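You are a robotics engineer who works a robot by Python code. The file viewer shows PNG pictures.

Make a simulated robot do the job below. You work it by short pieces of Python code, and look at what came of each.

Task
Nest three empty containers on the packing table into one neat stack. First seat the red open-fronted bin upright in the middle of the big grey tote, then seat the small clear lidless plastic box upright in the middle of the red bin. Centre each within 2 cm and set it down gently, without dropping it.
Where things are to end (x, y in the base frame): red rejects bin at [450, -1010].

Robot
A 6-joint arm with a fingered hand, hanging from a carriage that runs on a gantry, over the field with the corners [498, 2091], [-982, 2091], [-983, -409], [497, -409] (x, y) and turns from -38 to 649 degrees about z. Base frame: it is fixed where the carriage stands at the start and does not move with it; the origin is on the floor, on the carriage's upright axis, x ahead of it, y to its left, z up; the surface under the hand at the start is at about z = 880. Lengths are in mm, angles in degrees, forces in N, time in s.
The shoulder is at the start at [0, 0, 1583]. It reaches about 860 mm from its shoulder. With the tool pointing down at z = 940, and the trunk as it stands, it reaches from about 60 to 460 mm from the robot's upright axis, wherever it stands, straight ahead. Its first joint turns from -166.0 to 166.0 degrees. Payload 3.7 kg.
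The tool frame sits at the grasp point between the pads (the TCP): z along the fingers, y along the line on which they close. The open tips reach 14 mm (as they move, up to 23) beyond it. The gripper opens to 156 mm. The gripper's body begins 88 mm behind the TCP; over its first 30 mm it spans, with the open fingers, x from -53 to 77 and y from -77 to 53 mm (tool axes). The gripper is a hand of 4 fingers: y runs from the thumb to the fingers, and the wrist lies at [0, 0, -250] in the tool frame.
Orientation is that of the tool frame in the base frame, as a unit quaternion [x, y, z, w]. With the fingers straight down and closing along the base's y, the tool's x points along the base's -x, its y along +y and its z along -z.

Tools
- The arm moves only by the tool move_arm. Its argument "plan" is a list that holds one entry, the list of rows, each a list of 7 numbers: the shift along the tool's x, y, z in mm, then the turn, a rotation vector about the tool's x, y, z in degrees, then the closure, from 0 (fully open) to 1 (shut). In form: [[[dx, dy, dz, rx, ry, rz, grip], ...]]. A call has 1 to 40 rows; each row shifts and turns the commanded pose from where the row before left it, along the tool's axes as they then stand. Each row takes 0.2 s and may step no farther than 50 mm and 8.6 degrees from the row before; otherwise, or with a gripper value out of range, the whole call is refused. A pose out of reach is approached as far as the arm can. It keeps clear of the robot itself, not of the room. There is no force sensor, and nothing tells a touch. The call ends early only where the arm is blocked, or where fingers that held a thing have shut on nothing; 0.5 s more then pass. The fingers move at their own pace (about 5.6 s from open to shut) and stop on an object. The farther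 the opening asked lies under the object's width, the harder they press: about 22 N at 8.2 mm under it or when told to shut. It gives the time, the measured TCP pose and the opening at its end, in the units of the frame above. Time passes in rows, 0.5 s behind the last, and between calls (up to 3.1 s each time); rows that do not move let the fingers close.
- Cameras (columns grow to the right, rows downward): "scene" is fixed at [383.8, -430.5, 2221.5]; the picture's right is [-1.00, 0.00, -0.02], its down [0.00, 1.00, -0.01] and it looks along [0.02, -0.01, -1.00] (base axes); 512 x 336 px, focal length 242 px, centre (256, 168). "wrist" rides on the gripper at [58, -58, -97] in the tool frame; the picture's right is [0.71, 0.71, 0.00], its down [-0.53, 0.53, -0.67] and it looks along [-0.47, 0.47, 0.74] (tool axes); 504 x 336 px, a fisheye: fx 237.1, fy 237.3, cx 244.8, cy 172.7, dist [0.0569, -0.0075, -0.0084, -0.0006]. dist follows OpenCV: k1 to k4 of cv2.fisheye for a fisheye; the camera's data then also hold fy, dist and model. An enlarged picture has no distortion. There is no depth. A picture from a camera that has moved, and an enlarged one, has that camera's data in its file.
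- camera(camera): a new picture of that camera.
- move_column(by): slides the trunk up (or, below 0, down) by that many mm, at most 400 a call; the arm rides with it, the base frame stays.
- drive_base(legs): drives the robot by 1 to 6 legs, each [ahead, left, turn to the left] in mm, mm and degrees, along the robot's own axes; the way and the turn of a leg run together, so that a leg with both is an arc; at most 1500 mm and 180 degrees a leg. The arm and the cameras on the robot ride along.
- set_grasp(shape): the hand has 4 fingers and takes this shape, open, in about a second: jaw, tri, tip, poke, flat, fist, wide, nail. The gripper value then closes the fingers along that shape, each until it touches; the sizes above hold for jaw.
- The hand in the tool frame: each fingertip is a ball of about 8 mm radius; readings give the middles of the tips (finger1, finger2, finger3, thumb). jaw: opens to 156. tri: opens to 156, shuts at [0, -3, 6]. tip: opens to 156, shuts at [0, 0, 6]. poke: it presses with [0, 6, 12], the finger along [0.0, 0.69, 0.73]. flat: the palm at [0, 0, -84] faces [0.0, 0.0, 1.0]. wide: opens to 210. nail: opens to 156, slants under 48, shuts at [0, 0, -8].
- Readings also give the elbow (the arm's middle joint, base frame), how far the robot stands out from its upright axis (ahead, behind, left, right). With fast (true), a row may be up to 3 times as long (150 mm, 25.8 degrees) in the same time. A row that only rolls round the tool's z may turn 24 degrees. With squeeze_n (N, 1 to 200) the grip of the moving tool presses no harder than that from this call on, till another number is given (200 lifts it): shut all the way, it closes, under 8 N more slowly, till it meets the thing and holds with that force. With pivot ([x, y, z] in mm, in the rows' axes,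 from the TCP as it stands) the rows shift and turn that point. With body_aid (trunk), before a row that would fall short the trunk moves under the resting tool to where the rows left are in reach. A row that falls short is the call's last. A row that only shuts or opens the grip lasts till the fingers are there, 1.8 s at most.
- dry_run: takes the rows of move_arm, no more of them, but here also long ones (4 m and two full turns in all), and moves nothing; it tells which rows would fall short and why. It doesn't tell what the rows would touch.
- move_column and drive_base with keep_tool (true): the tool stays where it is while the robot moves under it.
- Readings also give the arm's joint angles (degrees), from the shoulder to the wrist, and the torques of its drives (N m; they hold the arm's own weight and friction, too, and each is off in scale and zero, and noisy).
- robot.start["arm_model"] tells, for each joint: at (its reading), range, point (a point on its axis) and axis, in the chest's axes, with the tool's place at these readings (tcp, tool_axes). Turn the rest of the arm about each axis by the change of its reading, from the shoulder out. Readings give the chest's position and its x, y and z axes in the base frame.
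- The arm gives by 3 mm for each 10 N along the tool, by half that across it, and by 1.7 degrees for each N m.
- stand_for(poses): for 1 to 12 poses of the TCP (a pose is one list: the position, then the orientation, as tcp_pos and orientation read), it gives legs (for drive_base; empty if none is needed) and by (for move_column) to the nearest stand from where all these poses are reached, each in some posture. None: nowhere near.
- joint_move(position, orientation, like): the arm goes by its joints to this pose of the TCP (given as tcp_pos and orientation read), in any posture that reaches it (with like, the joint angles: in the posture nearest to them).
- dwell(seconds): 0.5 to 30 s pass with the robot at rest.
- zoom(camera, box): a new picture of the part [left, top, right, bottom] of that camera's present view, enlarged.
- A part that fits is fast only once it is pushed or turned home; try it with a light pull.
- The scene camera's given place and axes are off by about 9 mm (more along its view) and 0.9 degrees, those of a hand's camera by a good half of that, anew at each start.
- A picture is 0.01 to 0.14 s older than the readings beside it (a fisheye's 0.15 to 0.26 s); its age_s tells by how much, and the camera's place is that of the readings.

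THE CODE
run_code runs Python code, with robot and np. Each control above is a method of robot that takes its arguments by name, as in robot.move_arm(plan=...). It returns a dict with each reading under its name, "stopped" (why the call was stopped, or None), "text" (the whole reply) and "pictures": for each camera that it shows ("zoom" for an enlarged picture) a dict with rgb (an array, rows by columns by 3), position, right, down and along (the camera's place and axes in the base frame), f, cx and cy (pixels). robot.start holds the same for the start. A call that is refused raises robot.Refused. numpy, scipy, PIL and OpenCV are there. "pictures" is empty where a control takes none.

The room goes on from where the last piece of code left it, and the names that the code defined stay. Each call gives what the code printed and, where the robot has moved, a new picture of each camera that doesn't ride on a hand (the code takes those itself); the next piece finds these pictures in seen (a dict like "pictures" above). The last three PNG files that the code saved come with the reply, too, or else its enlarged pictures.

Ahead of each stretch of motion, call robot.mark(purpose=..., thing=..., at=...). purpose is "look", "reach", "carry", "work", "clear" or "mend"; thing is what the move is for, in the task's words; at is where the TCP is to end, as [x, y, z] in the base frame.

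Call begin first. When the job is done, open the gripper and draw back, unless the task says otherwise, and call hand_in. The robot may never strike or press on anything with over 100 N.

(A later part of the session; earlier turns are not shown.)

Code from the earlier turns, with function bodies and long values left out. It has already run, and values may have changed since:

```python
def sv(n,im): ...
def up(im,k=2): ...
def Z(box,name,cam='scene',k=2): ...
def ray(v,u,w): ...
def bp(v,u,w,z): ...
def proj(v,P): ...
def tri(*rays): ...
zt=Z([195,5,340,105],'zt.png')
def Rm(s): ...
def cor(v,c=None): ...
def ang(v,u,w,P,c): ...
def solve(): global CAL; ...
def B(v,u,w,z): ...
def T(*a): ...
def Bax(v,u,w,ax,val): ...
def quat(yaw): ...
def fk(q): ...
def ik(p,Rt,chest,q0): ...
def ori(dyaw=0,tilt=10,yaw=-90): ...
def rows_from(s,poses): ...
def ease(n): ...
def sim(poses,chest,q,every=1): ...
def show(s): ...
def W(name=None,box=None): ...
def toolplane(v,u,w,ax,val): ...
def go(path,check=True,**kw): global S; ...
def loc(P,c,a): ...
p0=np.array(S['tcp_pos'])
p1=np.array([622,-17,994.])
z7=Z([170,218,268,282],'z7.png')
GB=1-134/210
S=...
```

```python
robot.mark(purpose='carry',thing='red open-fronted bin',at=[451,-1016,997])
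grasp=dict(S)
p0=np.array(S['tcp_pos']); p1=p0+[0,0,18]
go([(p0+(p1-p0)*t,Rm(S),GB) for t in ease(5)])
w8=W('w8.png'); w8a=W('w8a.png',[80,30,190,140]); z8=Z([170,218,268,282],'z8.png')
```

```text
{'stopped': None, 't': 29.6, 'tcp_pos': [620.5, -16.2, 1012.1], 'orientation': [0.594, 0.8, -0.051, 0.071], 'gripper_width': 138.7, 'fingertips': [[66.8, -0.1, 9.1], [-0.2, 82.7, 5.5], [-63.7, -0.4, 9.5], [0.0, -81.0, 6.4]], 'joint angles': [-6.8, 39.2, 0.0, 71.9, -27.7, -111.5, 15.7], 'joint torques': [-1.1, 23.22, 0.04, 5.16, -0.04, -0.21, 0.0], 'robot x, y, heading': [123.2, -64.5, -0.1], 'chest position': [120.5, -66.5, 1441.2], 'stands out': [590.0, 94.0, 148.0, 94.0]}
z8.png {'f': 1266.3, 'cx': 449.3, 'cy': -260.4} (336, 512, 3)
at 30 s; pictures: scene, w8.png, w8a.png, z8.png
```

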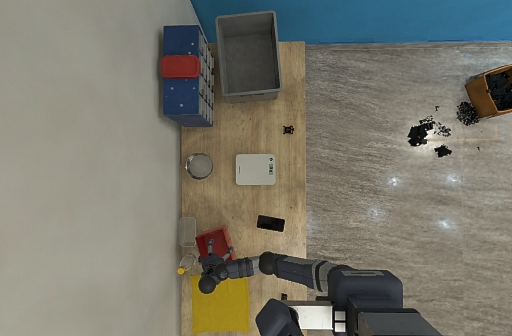

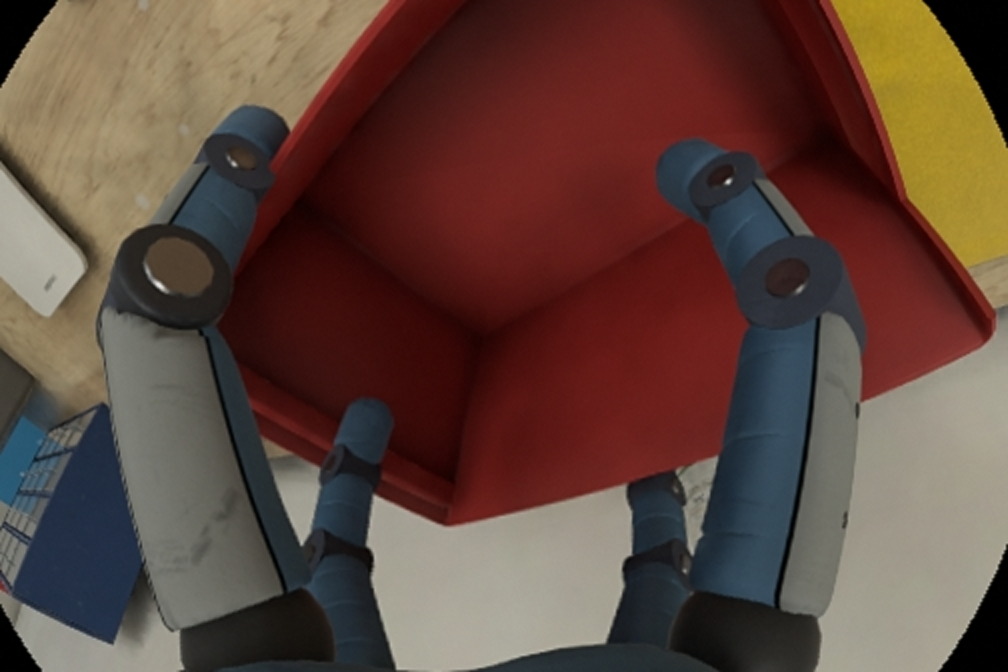

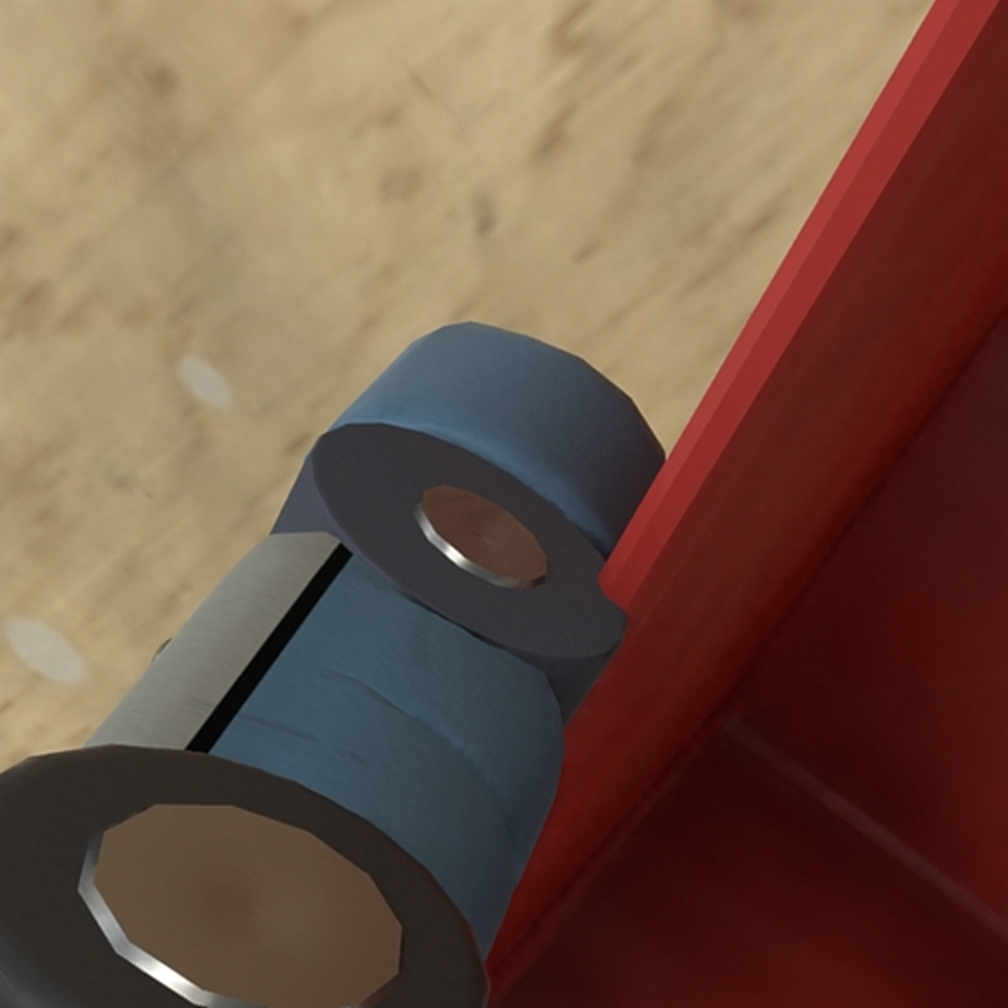

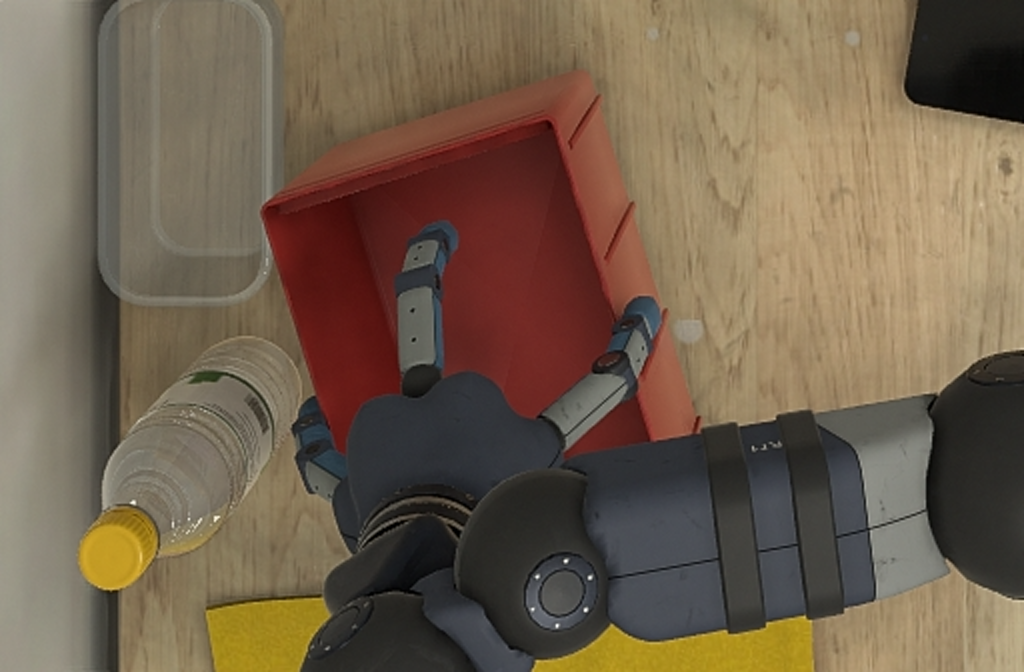

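```python
ch=np.array(S['chest position']); p0=np.array(S['tcp_pos']); p1=np.array([ch[0]+181,ch[1]-607,1208])
def swing(p0,p1,ch,a0,a1,n,g,zc,rc=0):
    d0=p0-ch;d1=p1-ch; r0,r1=np.hypot(*d0[:2]),np.hypot(*d1[:2]); t0,t1=np.arctan2(d0[1],d0[0]),np.arctan2(d1[1],d1[0])
    out=[]
    for t in ease(n):
        r=r0+(r1-r0)*t+rc*4*t*(1-t); th=t0+(t1-t0)*t; z=p0[2]+(p1[2]-p0[2])*t+zc*4*t*(1-t)
        out.append((np.array([ch[0]+r*np.cos(th),ch[1]+r*np.sin(th),z]),ori(a0+(a1-a0)*t),g))
    return out
path=swing(p0,p1,ch,16.8,4.8,26,GB,5,-25)
path=[(P+[0,0,14*min(1,(i+1)/3)*(1-t)],Q,g) for i,((P,Q,g),t) in enumerate(zip(path,ease(26)))]
sim(path,ch,S['joint angles'])
rows=np.array(rows_from(S,path)); print(np.linalg.norm(rows[:,:3],axis=1))
print(robot.dry_run(plan=[rows.tolist()])['text'])
```

```text
0 [ 620.9  -19.2 1017.7] [  -6.5   39.4    0.    72.4  -26.9 -112.2   14.8] 0.0
1 [ 622.1  -27.8 1024.9] [  -5.7   39.6    0.    73.6  -25.5 -113.3   12.6] 0.0
2 [ 623.7  -41.7 1033.5] [  -4.3   39.9    0.    74.9  -24.1 -114.6    9.8] 0.0
3 [ 625.4  -60.3 1038.9] [  -2.2   40.1    0.    75.7  -23.3 -115.2    7.3] 0.0
4 [ 626.7  -83.4 1045.4] [   0.3   40.4    0.    76.6  -22.5 -115.9    4.2] 0.0
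5 [ 627.1 -110.4 1053. ] [   3.3   40.8    0.    77.4  -21.5 -116.7    0.6] 0.0
6 [ 626.3 -141.  1061.5] [   6.7   41.4    0.    78.1  -20.6 -117.4   -3.2] 0.0
7 [ 623.6 -174.6 1070.7] [  10.5   42.2    0.    78.7  -19.6 -118.1   -7.4] 0.0
8 [ 618.8 -210.7 1080.4] [  14.5   43.2    0.    79.   -18.7 -118.7  -11.8] 0.0
9 [ 611.4 -248.8 1090.5] [  18.8   44.3    0.    78.9  -17.7 -119.1  -16.4] 0.0
10 [ 601.1 -288.2 1101. ] [  23.2   45.6    0.    78.6  -16.7 -119.4  -21.1] 0.0
11 [ 587.9 -328.4 1111.5] [  27.8   47.1    0.    77.9  -15.8 -119.6  -25.9] 0.0
12 [ 571.6 -368.8 1122. ] [  32.5   48.8    0.    76.7  -14.9 -119.5  -30.7] 0.0
13 [ 552.3 -408.5 1132.5] [  37.2   50.7    0.    75.2  -14.  -119.2  -35.4] 0.0
14 [ 530.3 -447.1 1142.6] [  41.8   52.6    0.    73.3  -13.1 -118.7  -40.1] 0.0
15 [ 505.9 -483.9 1152.4] [  46.3   54.7    0.    70.9  -12.3 -117.9  -44.6] 0.0
16 [ 479.7 -518.3 1161.7] [  50.7   56.9    0.    68.1  -11.5 -116.9  -49. ] 0.0
17 [ 452.4 -549.9 1170.4] [  54.9   59.2    0.    65.   -10.7 -115.7  -53.1] 0.0
18 [ 424.7 -578.3 1178.5] [  58.8   61.5    0.    61.6  -10.  -114.3  -56.9] 0.0
19 [ 397.6 -603.2 1185.7] [  62.3   63.8    0.    58.    -9.4 -112.7  -60.4] 0.0
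20 [ 372.  -624.5 1192.2] [  65.5   66.1    0.    54.2   -8.9 -111.   -63.5] 0.0
21 [ 348.9 -641.9 1197.6] [  68.2   68.2    0.    50.5   -8.5 -109.3  -66. ] 0.0
22 [ 329.4 -655.6 1202. ] [  70.4   70.2    0.    47.    -8.2 -107.6  -68.1] 0.0
23 [ 314.4 -665.5 1205.3] [  72.1   71.8    0.    44.    -8.  -106.2  -69.6] 0.0
24 [ 304.8 -671.5 1207.3] [  73.2   72.9    0.    41.9   -8.  -105.1  -70.5] 0.0
25 [ 301.5 -673.5 1208. ] [  73.5   73.2    0.    41.2   -7.9 -104.8  -70.8] 0.0
[ 6.3 11.3 16.4 19.5 24.  28.1 31.7 34.9 37.7 40.1 42.1 43.6 44.7 45.4
 45.6 45.2 44.3 42.7 40.5 37.5 33.9 29.4 24.2 18.2 11.5  4. ]
would fall short: row 6, 7, 8, 9, 10, 11, 12, 13, 14, 15, 16, 17, 18, 19, 20, 21, 22, 23, 24, 25 (row 6: joint 5 at its end (1 is at the shoulder); short by 19.0 mm and 0.0 degrees; another posture of the arm reaches the last pose; with body_aid the robot looks for a place from which the rows are in reach)
fingertips at the last pose, as now bent (base frame): [[298.0, -610.0, 1188.0], [386.0, -668.0, 1203.0], [309.0, -738.0, 1211.0], [223.0, -682.0, 1203.0]]
at 30 s; pictures: scene
```

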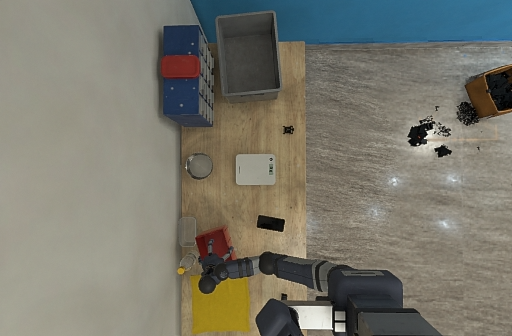

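```python
ch2=ch+[0,0,45]; p0=np.array(S['tcp_pos'])+[0,0,45]; p1=np.array([ch[0]+176,ch[1]-607,1226])
path=swing(p0,p1,ch2,16.8,4.8,26,GB,-3,-12)
sim(path,ch2,S['joint angles'],2)
```

```text
0 [ 621.1  -19.2 1057.8] [  -6.4   39.3    0.    71.5  -28.1 -111.3   15.9] 0.0
2 [ 625.5  -41.7 1062.9] [  -3.8   39.7    0.    71.9  -27.4 -111.6   13. ] 0.0
4 [ 631.1  -83.9 1072.4] [   0.9   40.5    0.    72.4  -26.2 -112.1    7.7] 0.0
6 [ 633.5 -142.7 1085.5] [   7.4   41.7    0.    72.8  -24.7 -112.7    0.6] 0.0
8 [ 628.1 -214.5 1101.4] [  15.2   43.5    0.    72.7  -22.9 -113.1   -7.9] 0.0
10 [ 611.1 -294.6 1119.4] [  24.    45.9    0.    71.9  -20.8 -113.2  -17.3] 0.0
12 [ 580.6 -377.3 1138.5] [  33.2   48.9    0.    70.   -18.7 -113.   -27.2] 0.0
14 [ 536.9 -456.8 1158. ] [  42.5   52.4    0.    66.9  -16.5 -112.2  -37.1] 0.0
16 [ 483.  -527.7 1176.9] [  51.4   56.2    0.    62.7  -14.3 -110.9  -46.6] 0.0
18 [ 424.8 -585.8 1194.1] [  59.5   60.3    0.    57.5  -12.3 -109.1  -55.1] 0.0
20 [ 369.4 -629.2 1208.6] [  66.1   64.3    0.    51.8  -10.6 -106.8  -62.2] 0.0
22 [ 325.2 -657.6 1219.3] [  71.1   67.7    0.    46.4   -9.4 -104.6  -67.4] 0.0
24 [ 299.9 -671.7 1225.2] [  73.7   69.9    0.    42.8   -8.8 -103.   -70.2] 0.0
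25 [ 296.5 -673.5 1226. ] [  74.1   70.2    0.    42.2   -8.7 -102.7  -70.5] 0.0
at 30 s; pictures: none, as the robot has not moved
```

```python
S=robot.move_column(by=45); show(S)
ch=np.array(S['chest position']); p0=np.array(S['tcp_pos'])
go(swing(p0,p1,ch,16.8,4.8,26,GB,-3,-12))
w10=W('w10.png'); z10=Z([195,5,365,165],'z10.png')
```

```text
{'stopped': None, 't': 30.8, 'tcp_pos': [620.1, -15.4, 1057.8], 'orientation': [0.594, 0.8, -0.051, 0.071], 'gripper_width': 138.7, 'fingertips': [[66.8, -0.1, 9.1], [-0.2, 82.7, 5.5], [-63.7, -0.4, 9.5], [0.0, -81.0, 6.4]], 'joint angles': [-6.8, 39.1, 0.0, 71.7, -28.0, -111.3, 16.1], 'joint torques': [-0.82, 24.13, -0.47, 5.82, 0.11, -0.21, -0.06], 'robot x, y, heading': [123.2, -64.5, -0.1], 'chest position': [121.2, -67.8, 1486.8], 'stands out': [590.0, 94.0, 148.0, 94.0]}
{'stopped': None, 't': 36.2, 'tcp_pos': [298.3, -672.8, 1226.9], 'orientation': [0.674, 0.734, -0.059, 0.063], 'gripper_width': 138.6, 'fingertips': [[66.8, -0.1, 9.1], [-0.2, 82.7, 5.5], [-63.7, -0.4, 9.5], [0.0, -81.0, 6.4]], 'joint angles': [74.0, 70.3, 0.0, 41.9, -9.4, -102.6, -69.9], 'joint torques': [-0.38, 30.28, 0.25, 6.12, -0.05, 0.19, 0.02], 'robot x, y, heading': [123.2, -64.5, -0.1], 'chest position': [121.3, -67.7, 1486.8], 'stands out': [292.0, 94.0, 94.0, 685.0]}
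z10.png {'f': 509.0, 'cx': 205.6, 'cy': 342.3} (336, 512, 3)
at 36 s; pictures: scene, w10.png, z10.png
```

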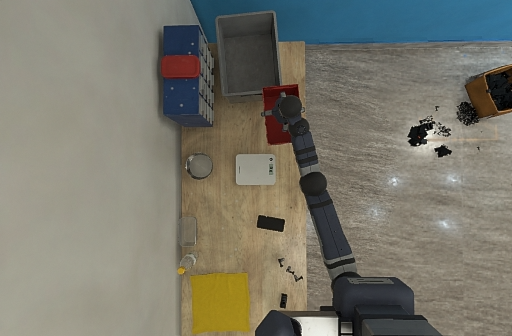

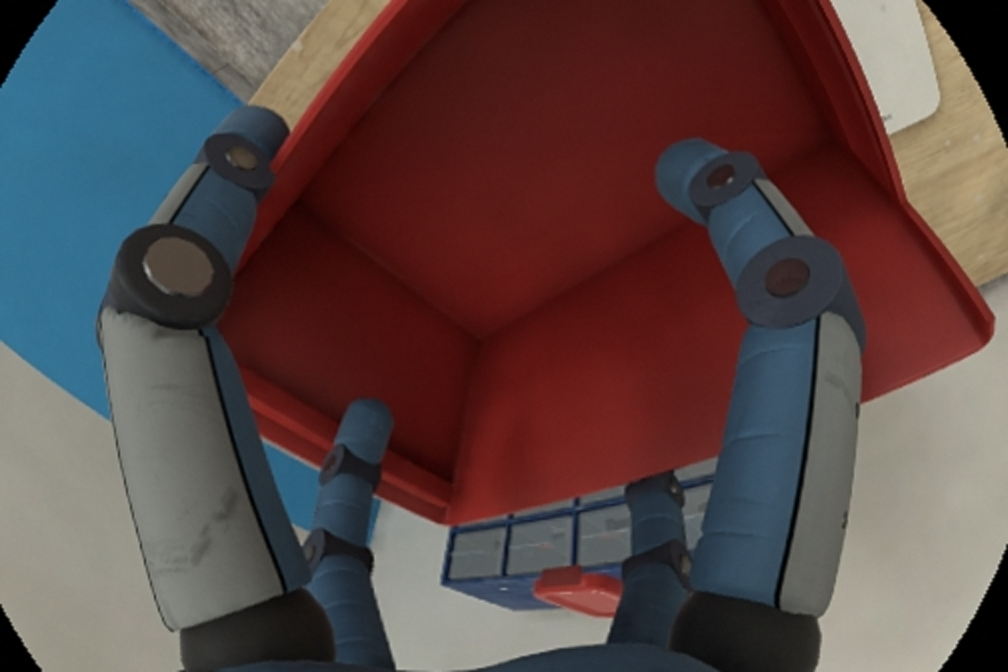

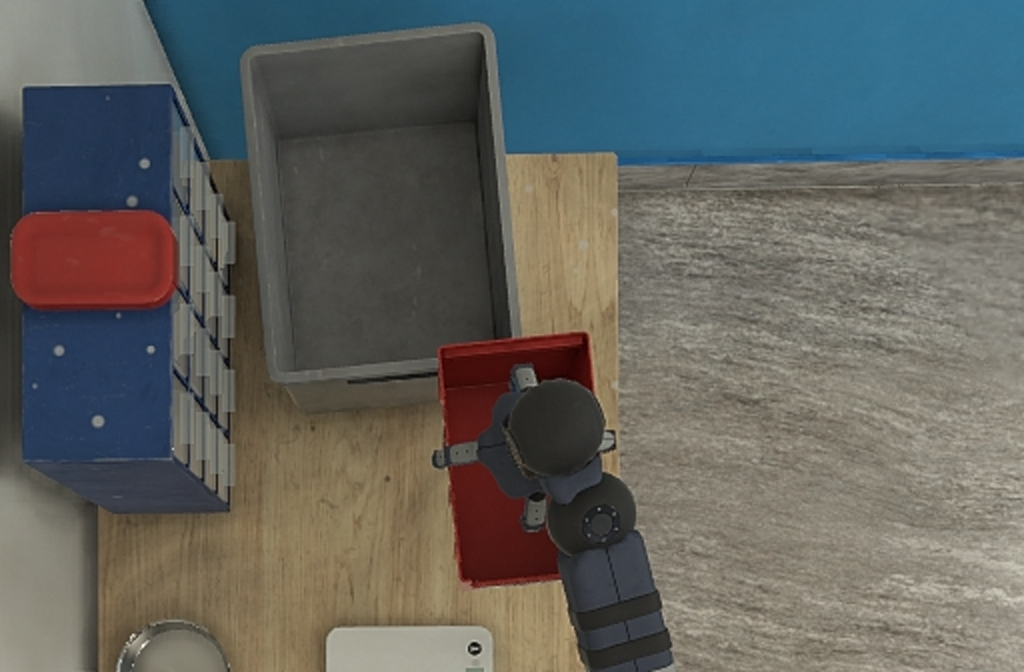

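```python
z11=Z([235,82,335,148],'z11.png')
tcp=np.array(S['tcp_pos']); Rt=Rm(S)
gp=np.array(grasp['tcp_pos']); gR=Rm(grasp)
cs=[B(z7,u,w,1005) for u,w in [(564,101),(272,194)]]
for c_ in cs:
    P=tcp+Rt@(gR.T@(c_-gp)); print(P,2*proj(cor(z11),P))
print([2*proj(cor(z11),tcp+Rt@np.array(t)) for t in S['fingertips']])
```

```text
z11.png {'f': 1234.0, 'cx': 108.4, 'cy': 437.8} (336, 512, 3)
[ 234.  -787.4 1238.6] [652.7   9.6]
[ 382.9 -772.5 1237.9] [282.   52.2]
[array([501.7, 468.7]), array([288.6, 322.8]), array([478.4, 144.6]), array([688.1, 284.9])]
at 36 s; pictures: z11.png
```

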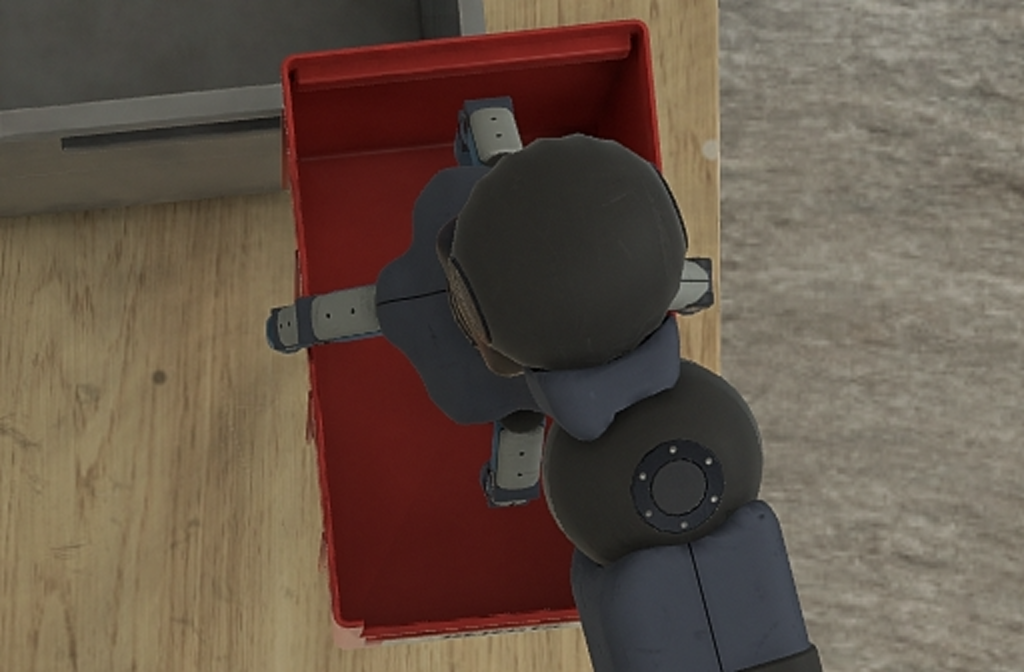

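```python
def drive(dx,dy,turn=0,**kw):
    global S
    h=np.radians(S['robot x, y, heading'][2])
    S=robot.drive_base(legs=[[float(dx*np.cos(h)+dy*np.sin(h)),float(-dx*np.sin(h)+dy*np.cos(h)),float(turn)]],**kw); show(S)
drive(0,0,65,keep_tool=True)
assert S['stopped'] is None and abs(S['gripper_width']-138.6)<2.5 and S['tcp_pos'][2]>1205
TB=np.array([449,-1017.])
d=TB-np.array(S['tcp_pos'][:2]); d[1]=max(d[1],-408-S['robot x, y, heading'][1]); print(d)
drive(*d)
w12=W('w12.png'); z12=Z([175,0,325,100],'z12.png')
```

```text
{'stopped': None, 't': 45.7, 'tcp_pos': [293.3, -675.7, 1226.1], 'orientation': [0.676, 0.731, -0.06, 0.065], 'gripper_width': 138.3, 'fingertips': [[66.8, -0.1, 9.1], [0.3, 82.5, 6.2], [-63.7, -0.4, 9.5], [0.0, -81.0, 6.4]], 'joint angles': [139.1, 70.1, 0.0, 42.4, -9.6, -102.7, -69.7], 'joint torques': [-0.63, 30.72, -0.19, 5.68, 0.1, 0.23, -0.04], 'robot x, y, heading': [123.3, -66.6, 64.5], 'chest position': [121.2, -67.7, 1486.8], 'stands out': [292.0, 548.0, 94.0, 501.0]}
[ 155.7 -341.3]
{'stopped': None, 't': 47.9, 'tcp_pos': [454.9, -1012.8, 1225.8], 'orientation': [0.674, 0.734, -0.061, 0.065], 'gripper_width': 138.3, 'fingertips': [[66.8, -0.1, 9.1], [0.3, 82.5, 6.2], [-63.7, -0.4, 9.5], [0.0, -81.0, 6.4]], 'joint angles': [139.1, 70.2, 0.0, 42.3, -9.6, -102.6, -69.7], 'joint torques': [-0.51, 29.77, 0.24, 6.14, 0.04, 0.07, -0.06], 'robot x, y, heading': [277.0, -401.6, 64.9], 'chest position': [278.5, -404.2, 1486.5], 'stands out': [292.0, 548.0, 94.0, 502.0]}
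z12.png {'f': 814.4, 'cx': 276.2, 'cy': 564.5} (336, 512, 3)
at 48 s; pictures: scene, w12.png, z12.png
```

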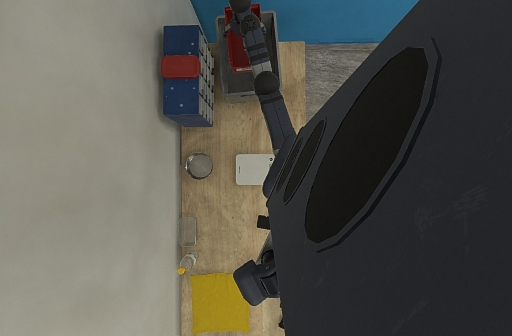

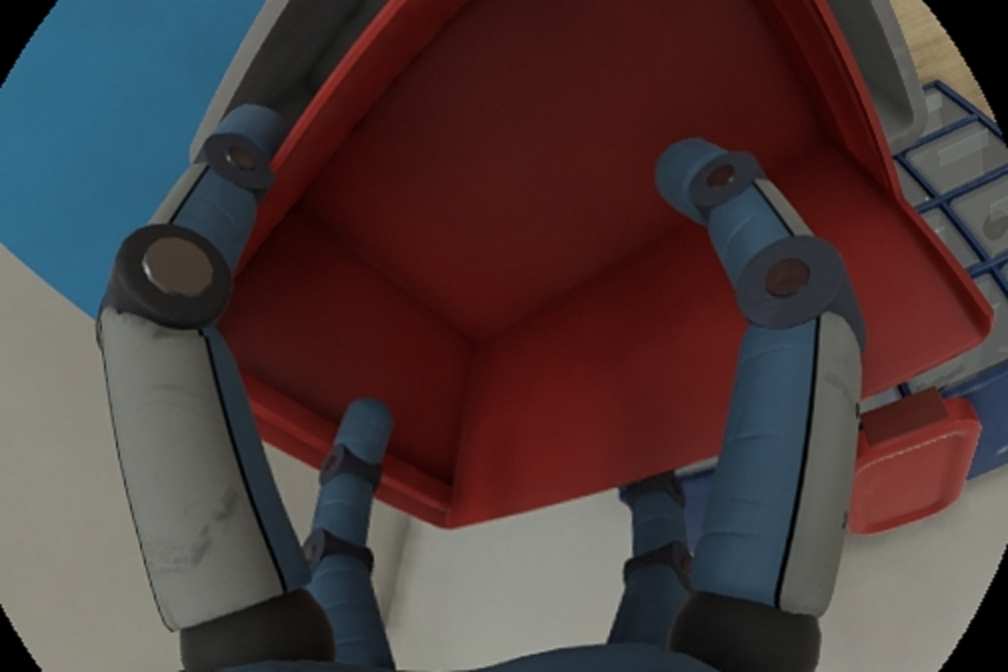

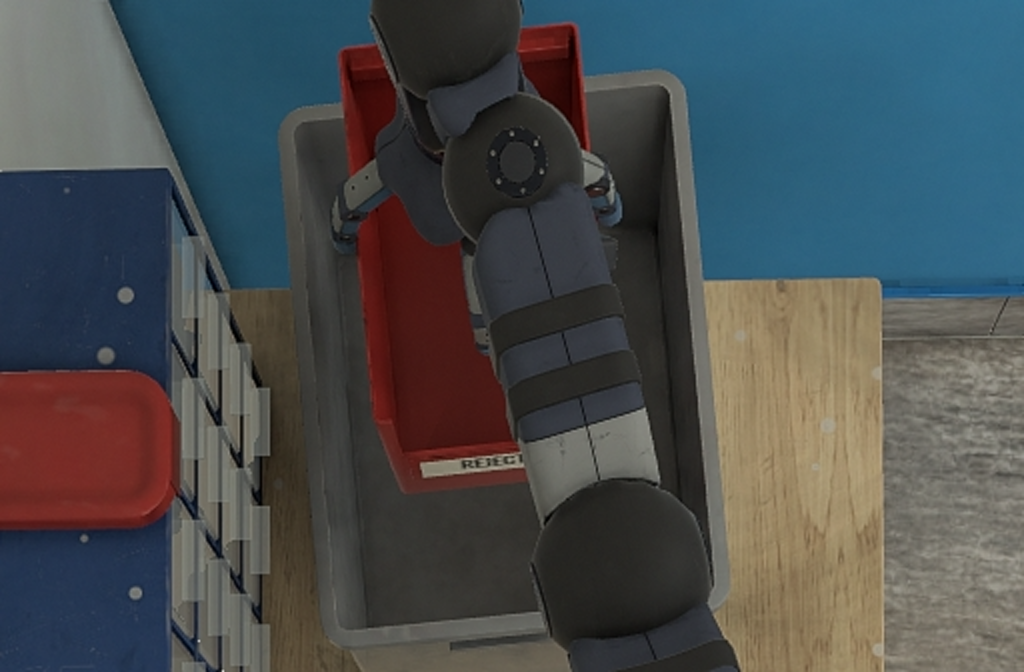

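```python
S=robot.move_column(by=-206); show(S)
w13=W('w13.png'); z13=Z([190,8,320,93],'z13.png')
tcp=np.array(S['tcp_pos']); Rt=Rm(S)
for c_ in cs:
    P=tcp+Rt@(gR.T@(c_-gp)); print(P,2*proj(cor(z13),P))
print([2*proj(cor(z13),tcp+Rt@np.array(t)) for t in S['fingertips']])
sim([(np.array([449,-1017,z]),ori(4.8),0) for z in (1010,1000,995)],S['chest position'],np.array(S['joint angles'])-[65,0,0,0,0,0,0])
```

```text
{'stopped': None, 't': 51.2, 'tcp_pos': [456.4, -1010.9, 1022.7], 'orientation': [0.674, 0.734, -0.061, 0.065], 'gripper_width': 138.4, 'fingertips': [[66.8, -0.1, 9.1], [0.3, 82.5, 6.2], [-63.7, -0.4, 9.5], [0.0, -81.0, 6.4]], 'joint angles': [139.0, 70.1, 0.0, 42.5, -9.6, -102.7, -69.7], 'joint torques': [-0.8, 29.94, -0.34, 6.17, -0.1, 0.26, -0.07], 'robot x, y, heading': [277.0, -401.5, 64.9], 'chest position': [278.4, -404.2, 1280.4], 'stands out': [292.0, 547.0, 94.0, 501.0]}
z13.png {'f': 954.6, 'cx': 259.9, 'cy': 630.8} (336, 512, 3)
[  392.1 -1125.4  1035. ] [553.8 178.3]
[  541.  -1110.5  1034.3] [318.5 207.2]
[array([464.9, 483.5]), array([326.5, 386.8]), array([445.3, 268.6]), array([580.4, 360. ])]
0 [  449 -1017  1010] [ 75.   70.9   0.   38.4 -10.7 -99.6 -69.4] 0.0
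1 [  449 -1017  1000] [ 75.2  70.2   0.   37.7 -12.2 -98.3 -68.1] 0.0
2 [  449 -1017   995] [ 75.3  70.    0.   37.2 -13.2 -97.5 -67.1] 0.0
at 51 s; pictures: scene, w13.png, z13.png
```

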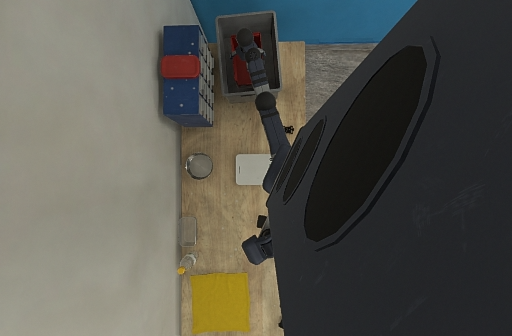

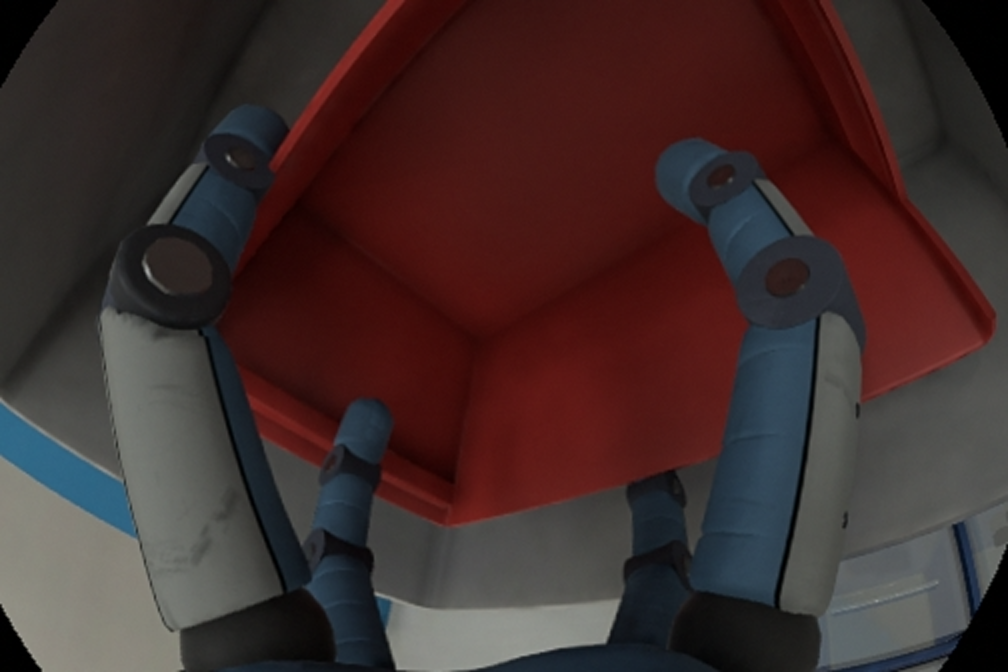

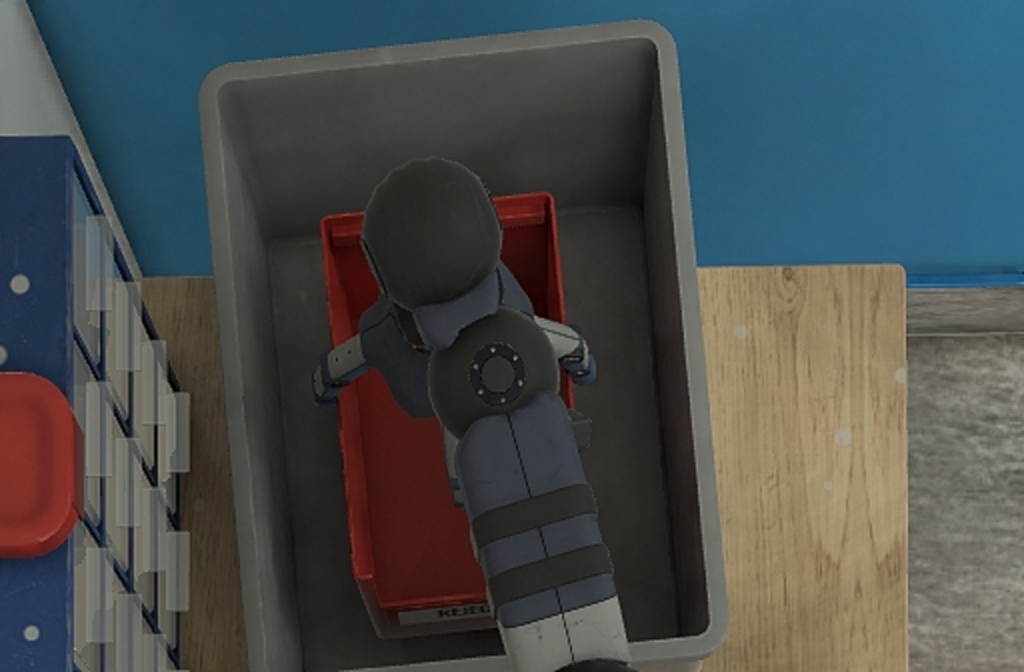

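```python
print('tote corner',T((z13,207,72),(w13,430,608)),T((z13,668,28),(w13,2,399)))
P=[B(z13,u,w,1034.5) for u,w in [(553,191),(320,217),(355,579)]]; print(P,(P[0]+P[2])/2,np.degrees(np.arctan2(*(P[1]-P[2])[:2]*[1,-1])))
for z in (1050,1055):
    P=[B(zt,u,w,z) for u,w in [(160,78),(562,34),(614,576),(207,616)]]; print(z,np.mean(P,0),np.degrees(np.arctan2(*(P[0]+P[1]-P[2]-P[3])[:2]*[1,-1])))
print('floor corner',B(w13,944,141,884),B(w13,944,141,890))
```

```text
tote corner (array([  606.7, -1184.6,  1057. ]), [1.1, 1.1]) (array([  326.6, -1205.8,  1057.8]), [5.9, 5.9])
[array([  392.6, -1117.6,  1034.5]), array([  540.1, -1104.1,  1034.5]), array([ 518.6, -873.8, 1034.5])] [ 455.6 -995.7 1034.5] 5.320892320694043
1050 [  450.  -1004.6  1050. ] 4.98120677800978
1055 [  449.7 -1002.1  1055. ] 4.981206778009777
floor corner [ 569.9 -811.1  884. ] [ 565.  -814.5  890. ]
at 51 s; pictures: none, as the robot has not moved
```

```python
wA=W(None,[80,30,190,140]); wB=W(None,[150,180,350,280])
p0=np.array(S['tcp_pos']); t2=np.array([449.7,-1017.3])
path=[(np.r_[p0[:2]+(t2-p0[:2])*f,z],ori(4.6),GB) for f,z in [(.2,1020),(.6,1015),(.9,1010.5),(1,1007),(1,1004),(1,1001.5),(1,999.5),(1,998)]]
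go(path)
wA2=W(None,[80,30,190,140]); wB2=W(None,[150,180,350,280])
sv('cmp.png',np.vstack([np.hstack([wA['rgb'],wA2['rgb']]),np.hstack([wB['rgb'],wB2['rgb']])]))
w14=W('w14.png'); z14=Z([190,15,320,100],'z14.png')
```

```text
{'stopped': None, 't': 53.2, 'tcp_pos': [448.4, -1017.0, 998.3], 'orientation': [0.673, 0.734, -0.062, 0.065], 'gripper_width': 138.3, 'fingertips': [[66.8, -0.1, 9.1], [0.3, 82.5, 6.2], [-63.7, -0.4, 9.5], [0.0, -81.0, 6.4]], 'joint angles': [140.4, 69.9, 0.0, 37.8, -14.7, -97.9, -65.9], 'joint torques': [0.09, 27.03, -0.1, 5.49, 0.18, -0.16, 0.0], 'robot x, y, heading': [277.0, -401.5, 64.9], 'chest position': [278.7, -404.5, 1280.5], 'stands out': [292.0, 556.0, 94.0, 498.0]}
z14.png {'f': 954.6, 'cx': 259.9, 'cy': 603.2} (336, 512, 3)
at 53 s; pictures: scene, cmp.png, w14.png, z14.png
```

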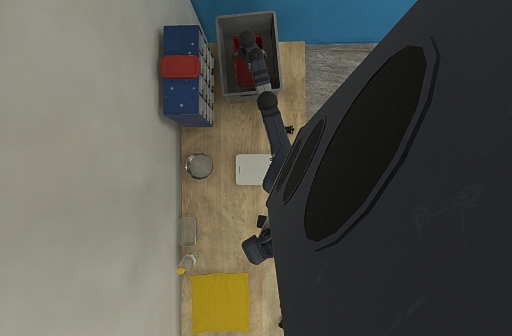

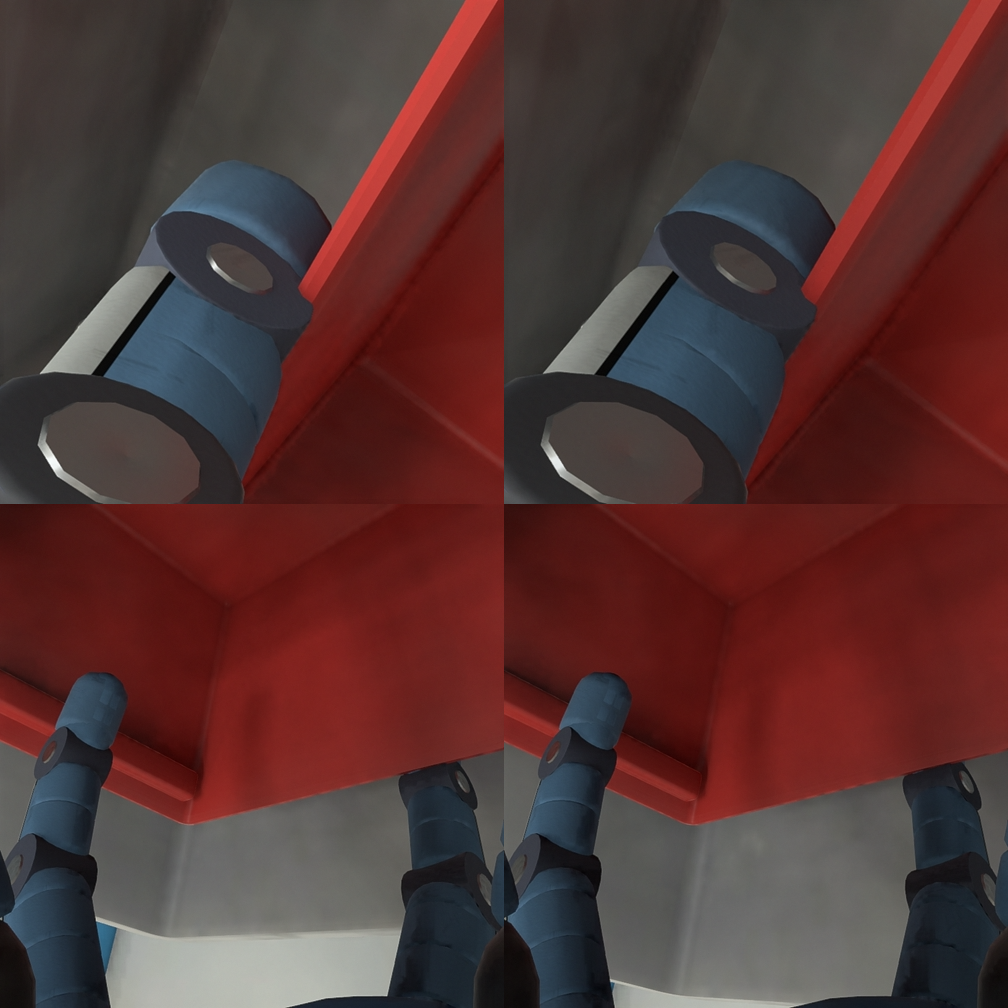

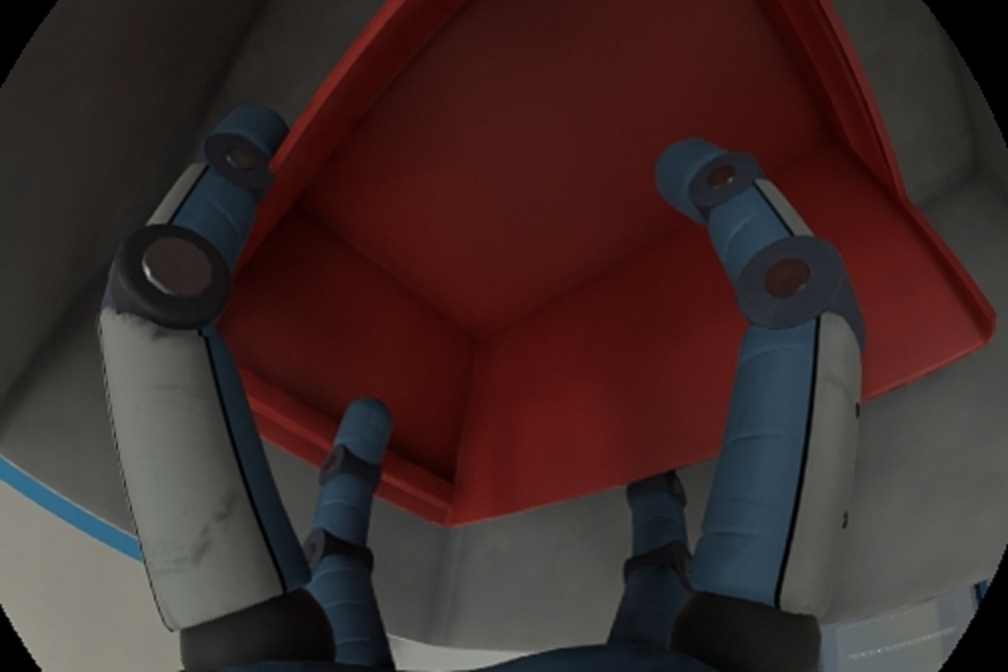

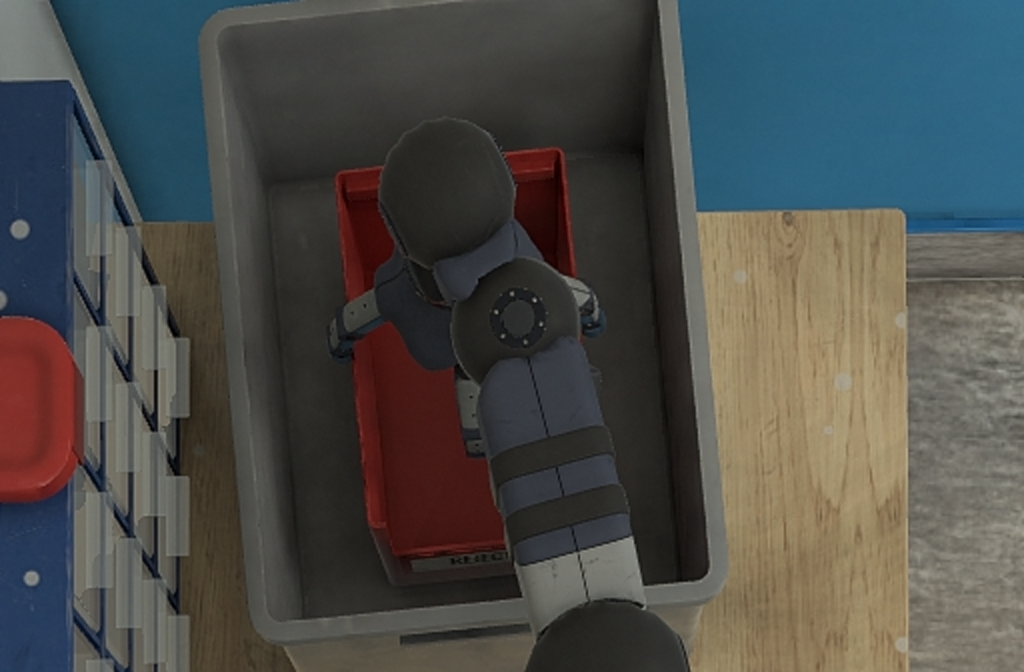

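```python
def nudge(d,g,n=2):
    global S
    v=Rm(S).T@np.array(d,float)/n
    S=robot.move_arm(plan=[[[*map(float,v),0,0,0,g]]*n]); show(S)
nudge([0,0,-3.2],GB)
wA3=W(None,[80,30,190,140]); wB3=W(None,[150,180,350,280])
sv('cmp.png',np.vstack([np.hstack([wA2['rgb'],wA3['rgb']]),np.hstack([wB2['rgb'],wB3['rgb']])]))
w15=W('w15.png'); z15=Z([190,15,320,100],'z15.png')
```

```text
{'stopped': None, 't': 53.7, 'tcp_pos': [449.1, -1019.1, 997.2], 'orientation': [0.674, 0.733, -0.062, 0.066], 'gripper_width': 138.3, 'fingertips': [[66.8, -0.1, 9.1], [1.7, 82.3, 5.7], [-63.7, -0.4, 9.5], [0.0, -81.0, 6.4]], 'joint angles': [140.5, 70.1, 0.0, 37.1, -15.5, -97.4, -65.2], 'joint torques': [0.94, 22.58, -0.29, 3.04, 0.12, 0.16, -0.02], 'robot x, y, heading': [277.0, -401.5, 64.9], 'chest position': [278.7, -404.4, 1280.5], 'stands out': [292.0, 557.0, 94.0, 498.0]}
z15.png {'f': 954.6, 'cx': 259.9, 'cy': 603.2} (336, 512, 3)
at 54 s; pictures: scene, cmp.png, w15.png, z15.png
```

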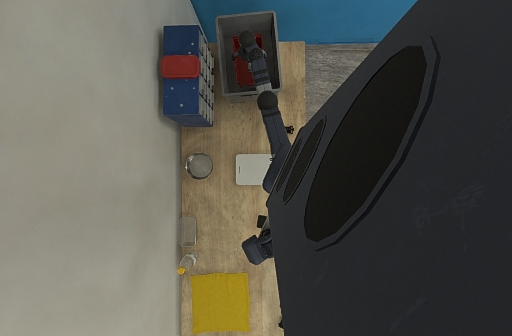

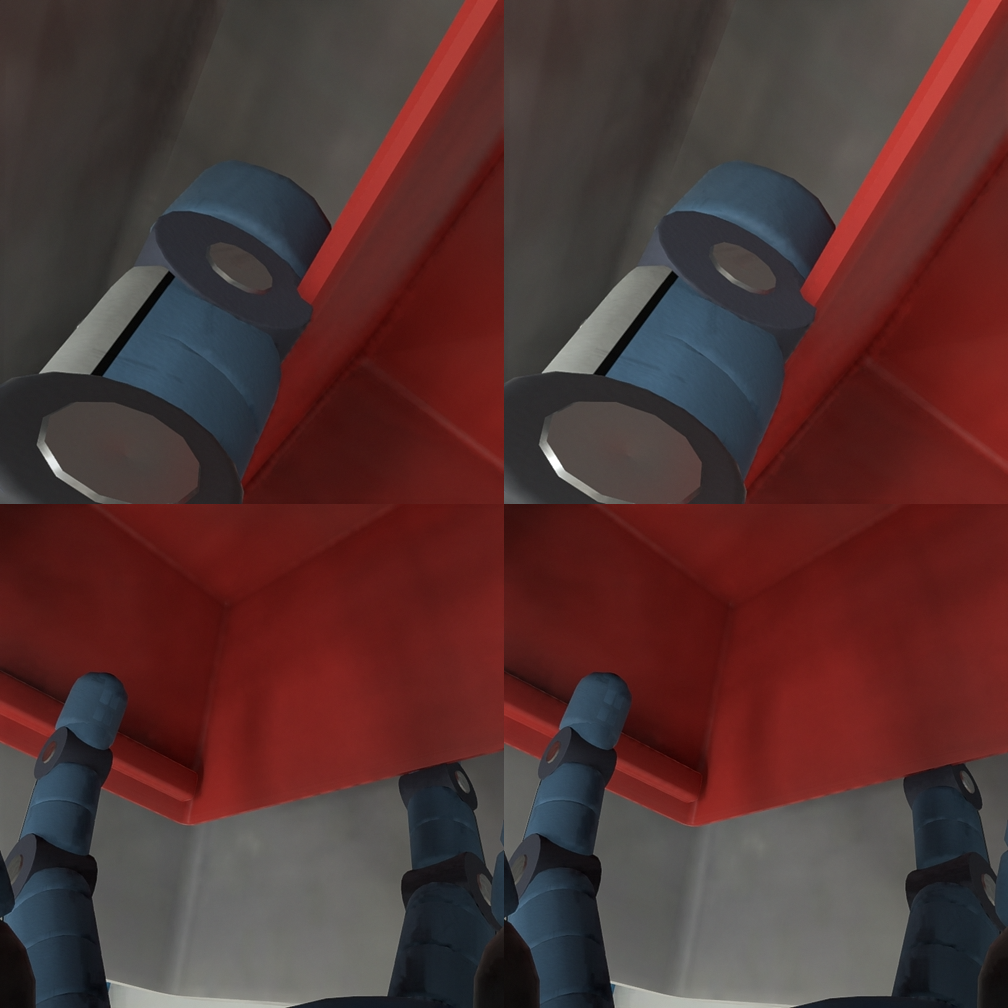

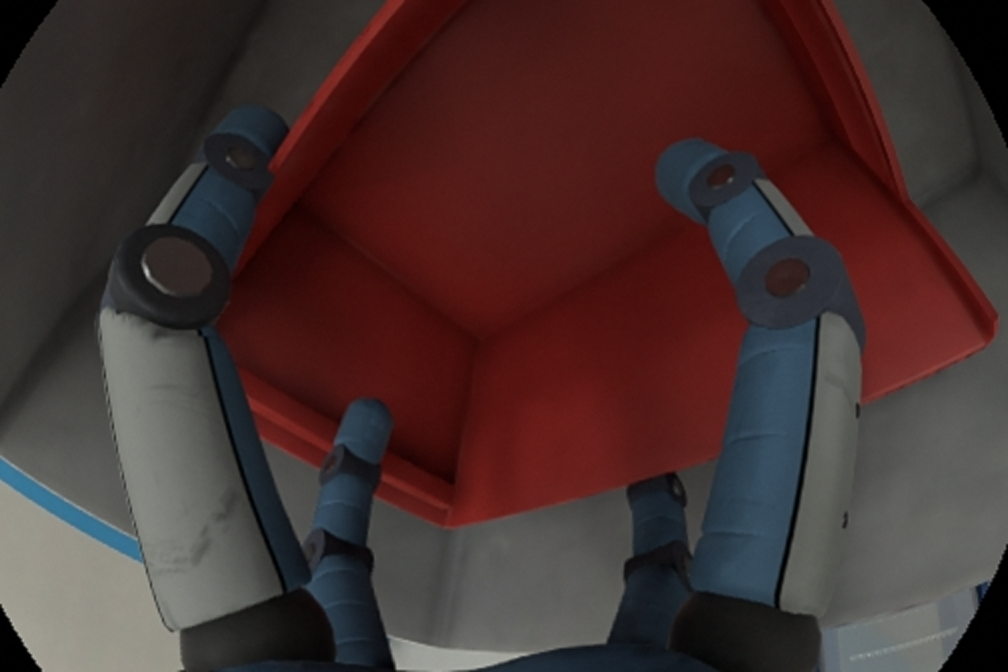

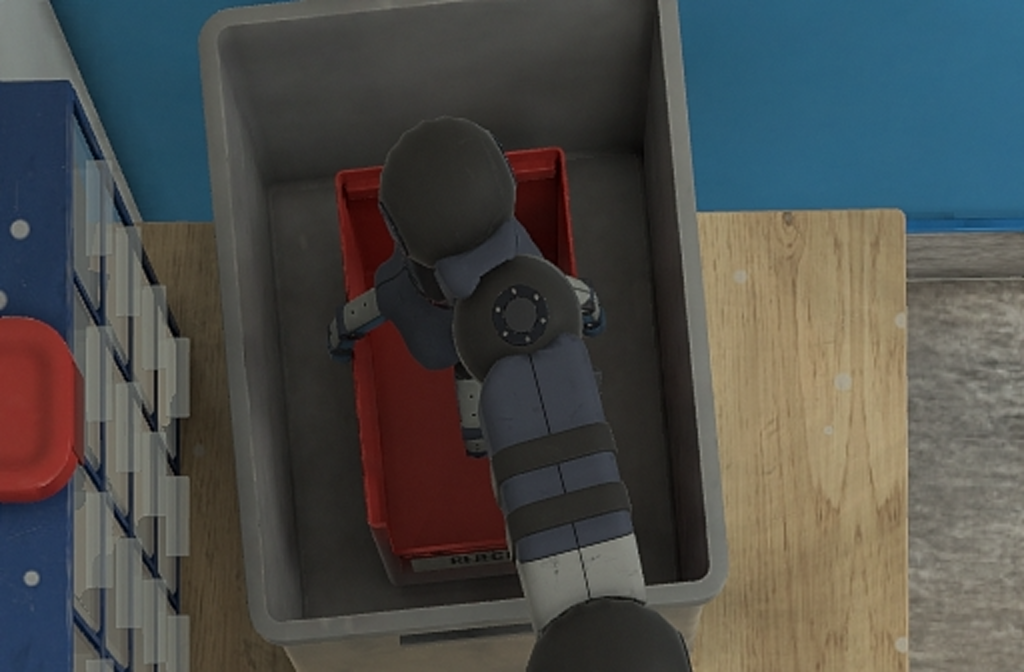

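```python
robot.mark(purpose='clear',thing='red open-fronted bin',at=[449,-1018,1170])
v=Rm(S).T@np.array([0,0,1.5])
S=robot.move_arm(plan=[[[*map(float,v),0,0,0,GB],[0,0,0,0,0,0,0.21]]]); show(S)
assert S['gripper_width']>160
w16=W('w16.png')
S=robot.move_column(by=172); show(S)
w17=W('w17.png'); S17=dict(S); z17=Z([190,15,320,100],'z17.png')
```

```text
{'stopped': None, 't': 55.6, 'tcp_pos': [448.9, -1018.9, 994.3], 'orientation': [0.674, 0.733, -0.061, 0.065], 'gripper_width': 166.6, 'fingertips': [[90.0, -0.2, 4.3], [0.0, 92.3, 2.1], [-90.6, 0.2, 3.5], [0.4, -91.3, 4.1]], 'joint angles': [140.6, 70.4, 0.0, 36.0, -15.8, -96.6, -64.9], 'joint torques': [-0.78, 27.41, -0.24, 5.17, 0.01, 0.06, -0.07], 'robot x, y, heading': [277.0, -401.5, 64.9], 'chest position': [278.5, -404.4, 1280.4], 'stands out': [292.0, 576.0, 94.0, 507.0]}
{'stopped': None, 't': 58.1, 'tcp_pos': [449.1, -1018.4, 1167.3], 'orientation': [0.674, 0.733, -0.061, 0.065], 'gripper_width': 166.2, 'fingertips': [[90.0, -0.2, 4.3], [0.5, 90.9, 3.0], [-90.6, 0.2, 3.5], [0.4, -91.3, 4.1]], 'joint angles': [140.5, 70.2, 0.0, 36.6, -15.2, -97.0, -65.4], 'joint torques': [-0.94, 28.73, -0.33, 4.9, -0.01, -0.03, -0.12], 'robot x, y, heading': [277.0, -401.5, 64.9], 'chest position': [279.2, -405.1, 1453.3], 'stands out': [292.0, 575.0, 94.0, 506.0]}
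z17.png {'f': 954.6, 'cx': 259.9, 'cy': 603.2} (336, 512, 3)
at 58 s; pictures: scene, w16.png, w17.png, z17.png
```

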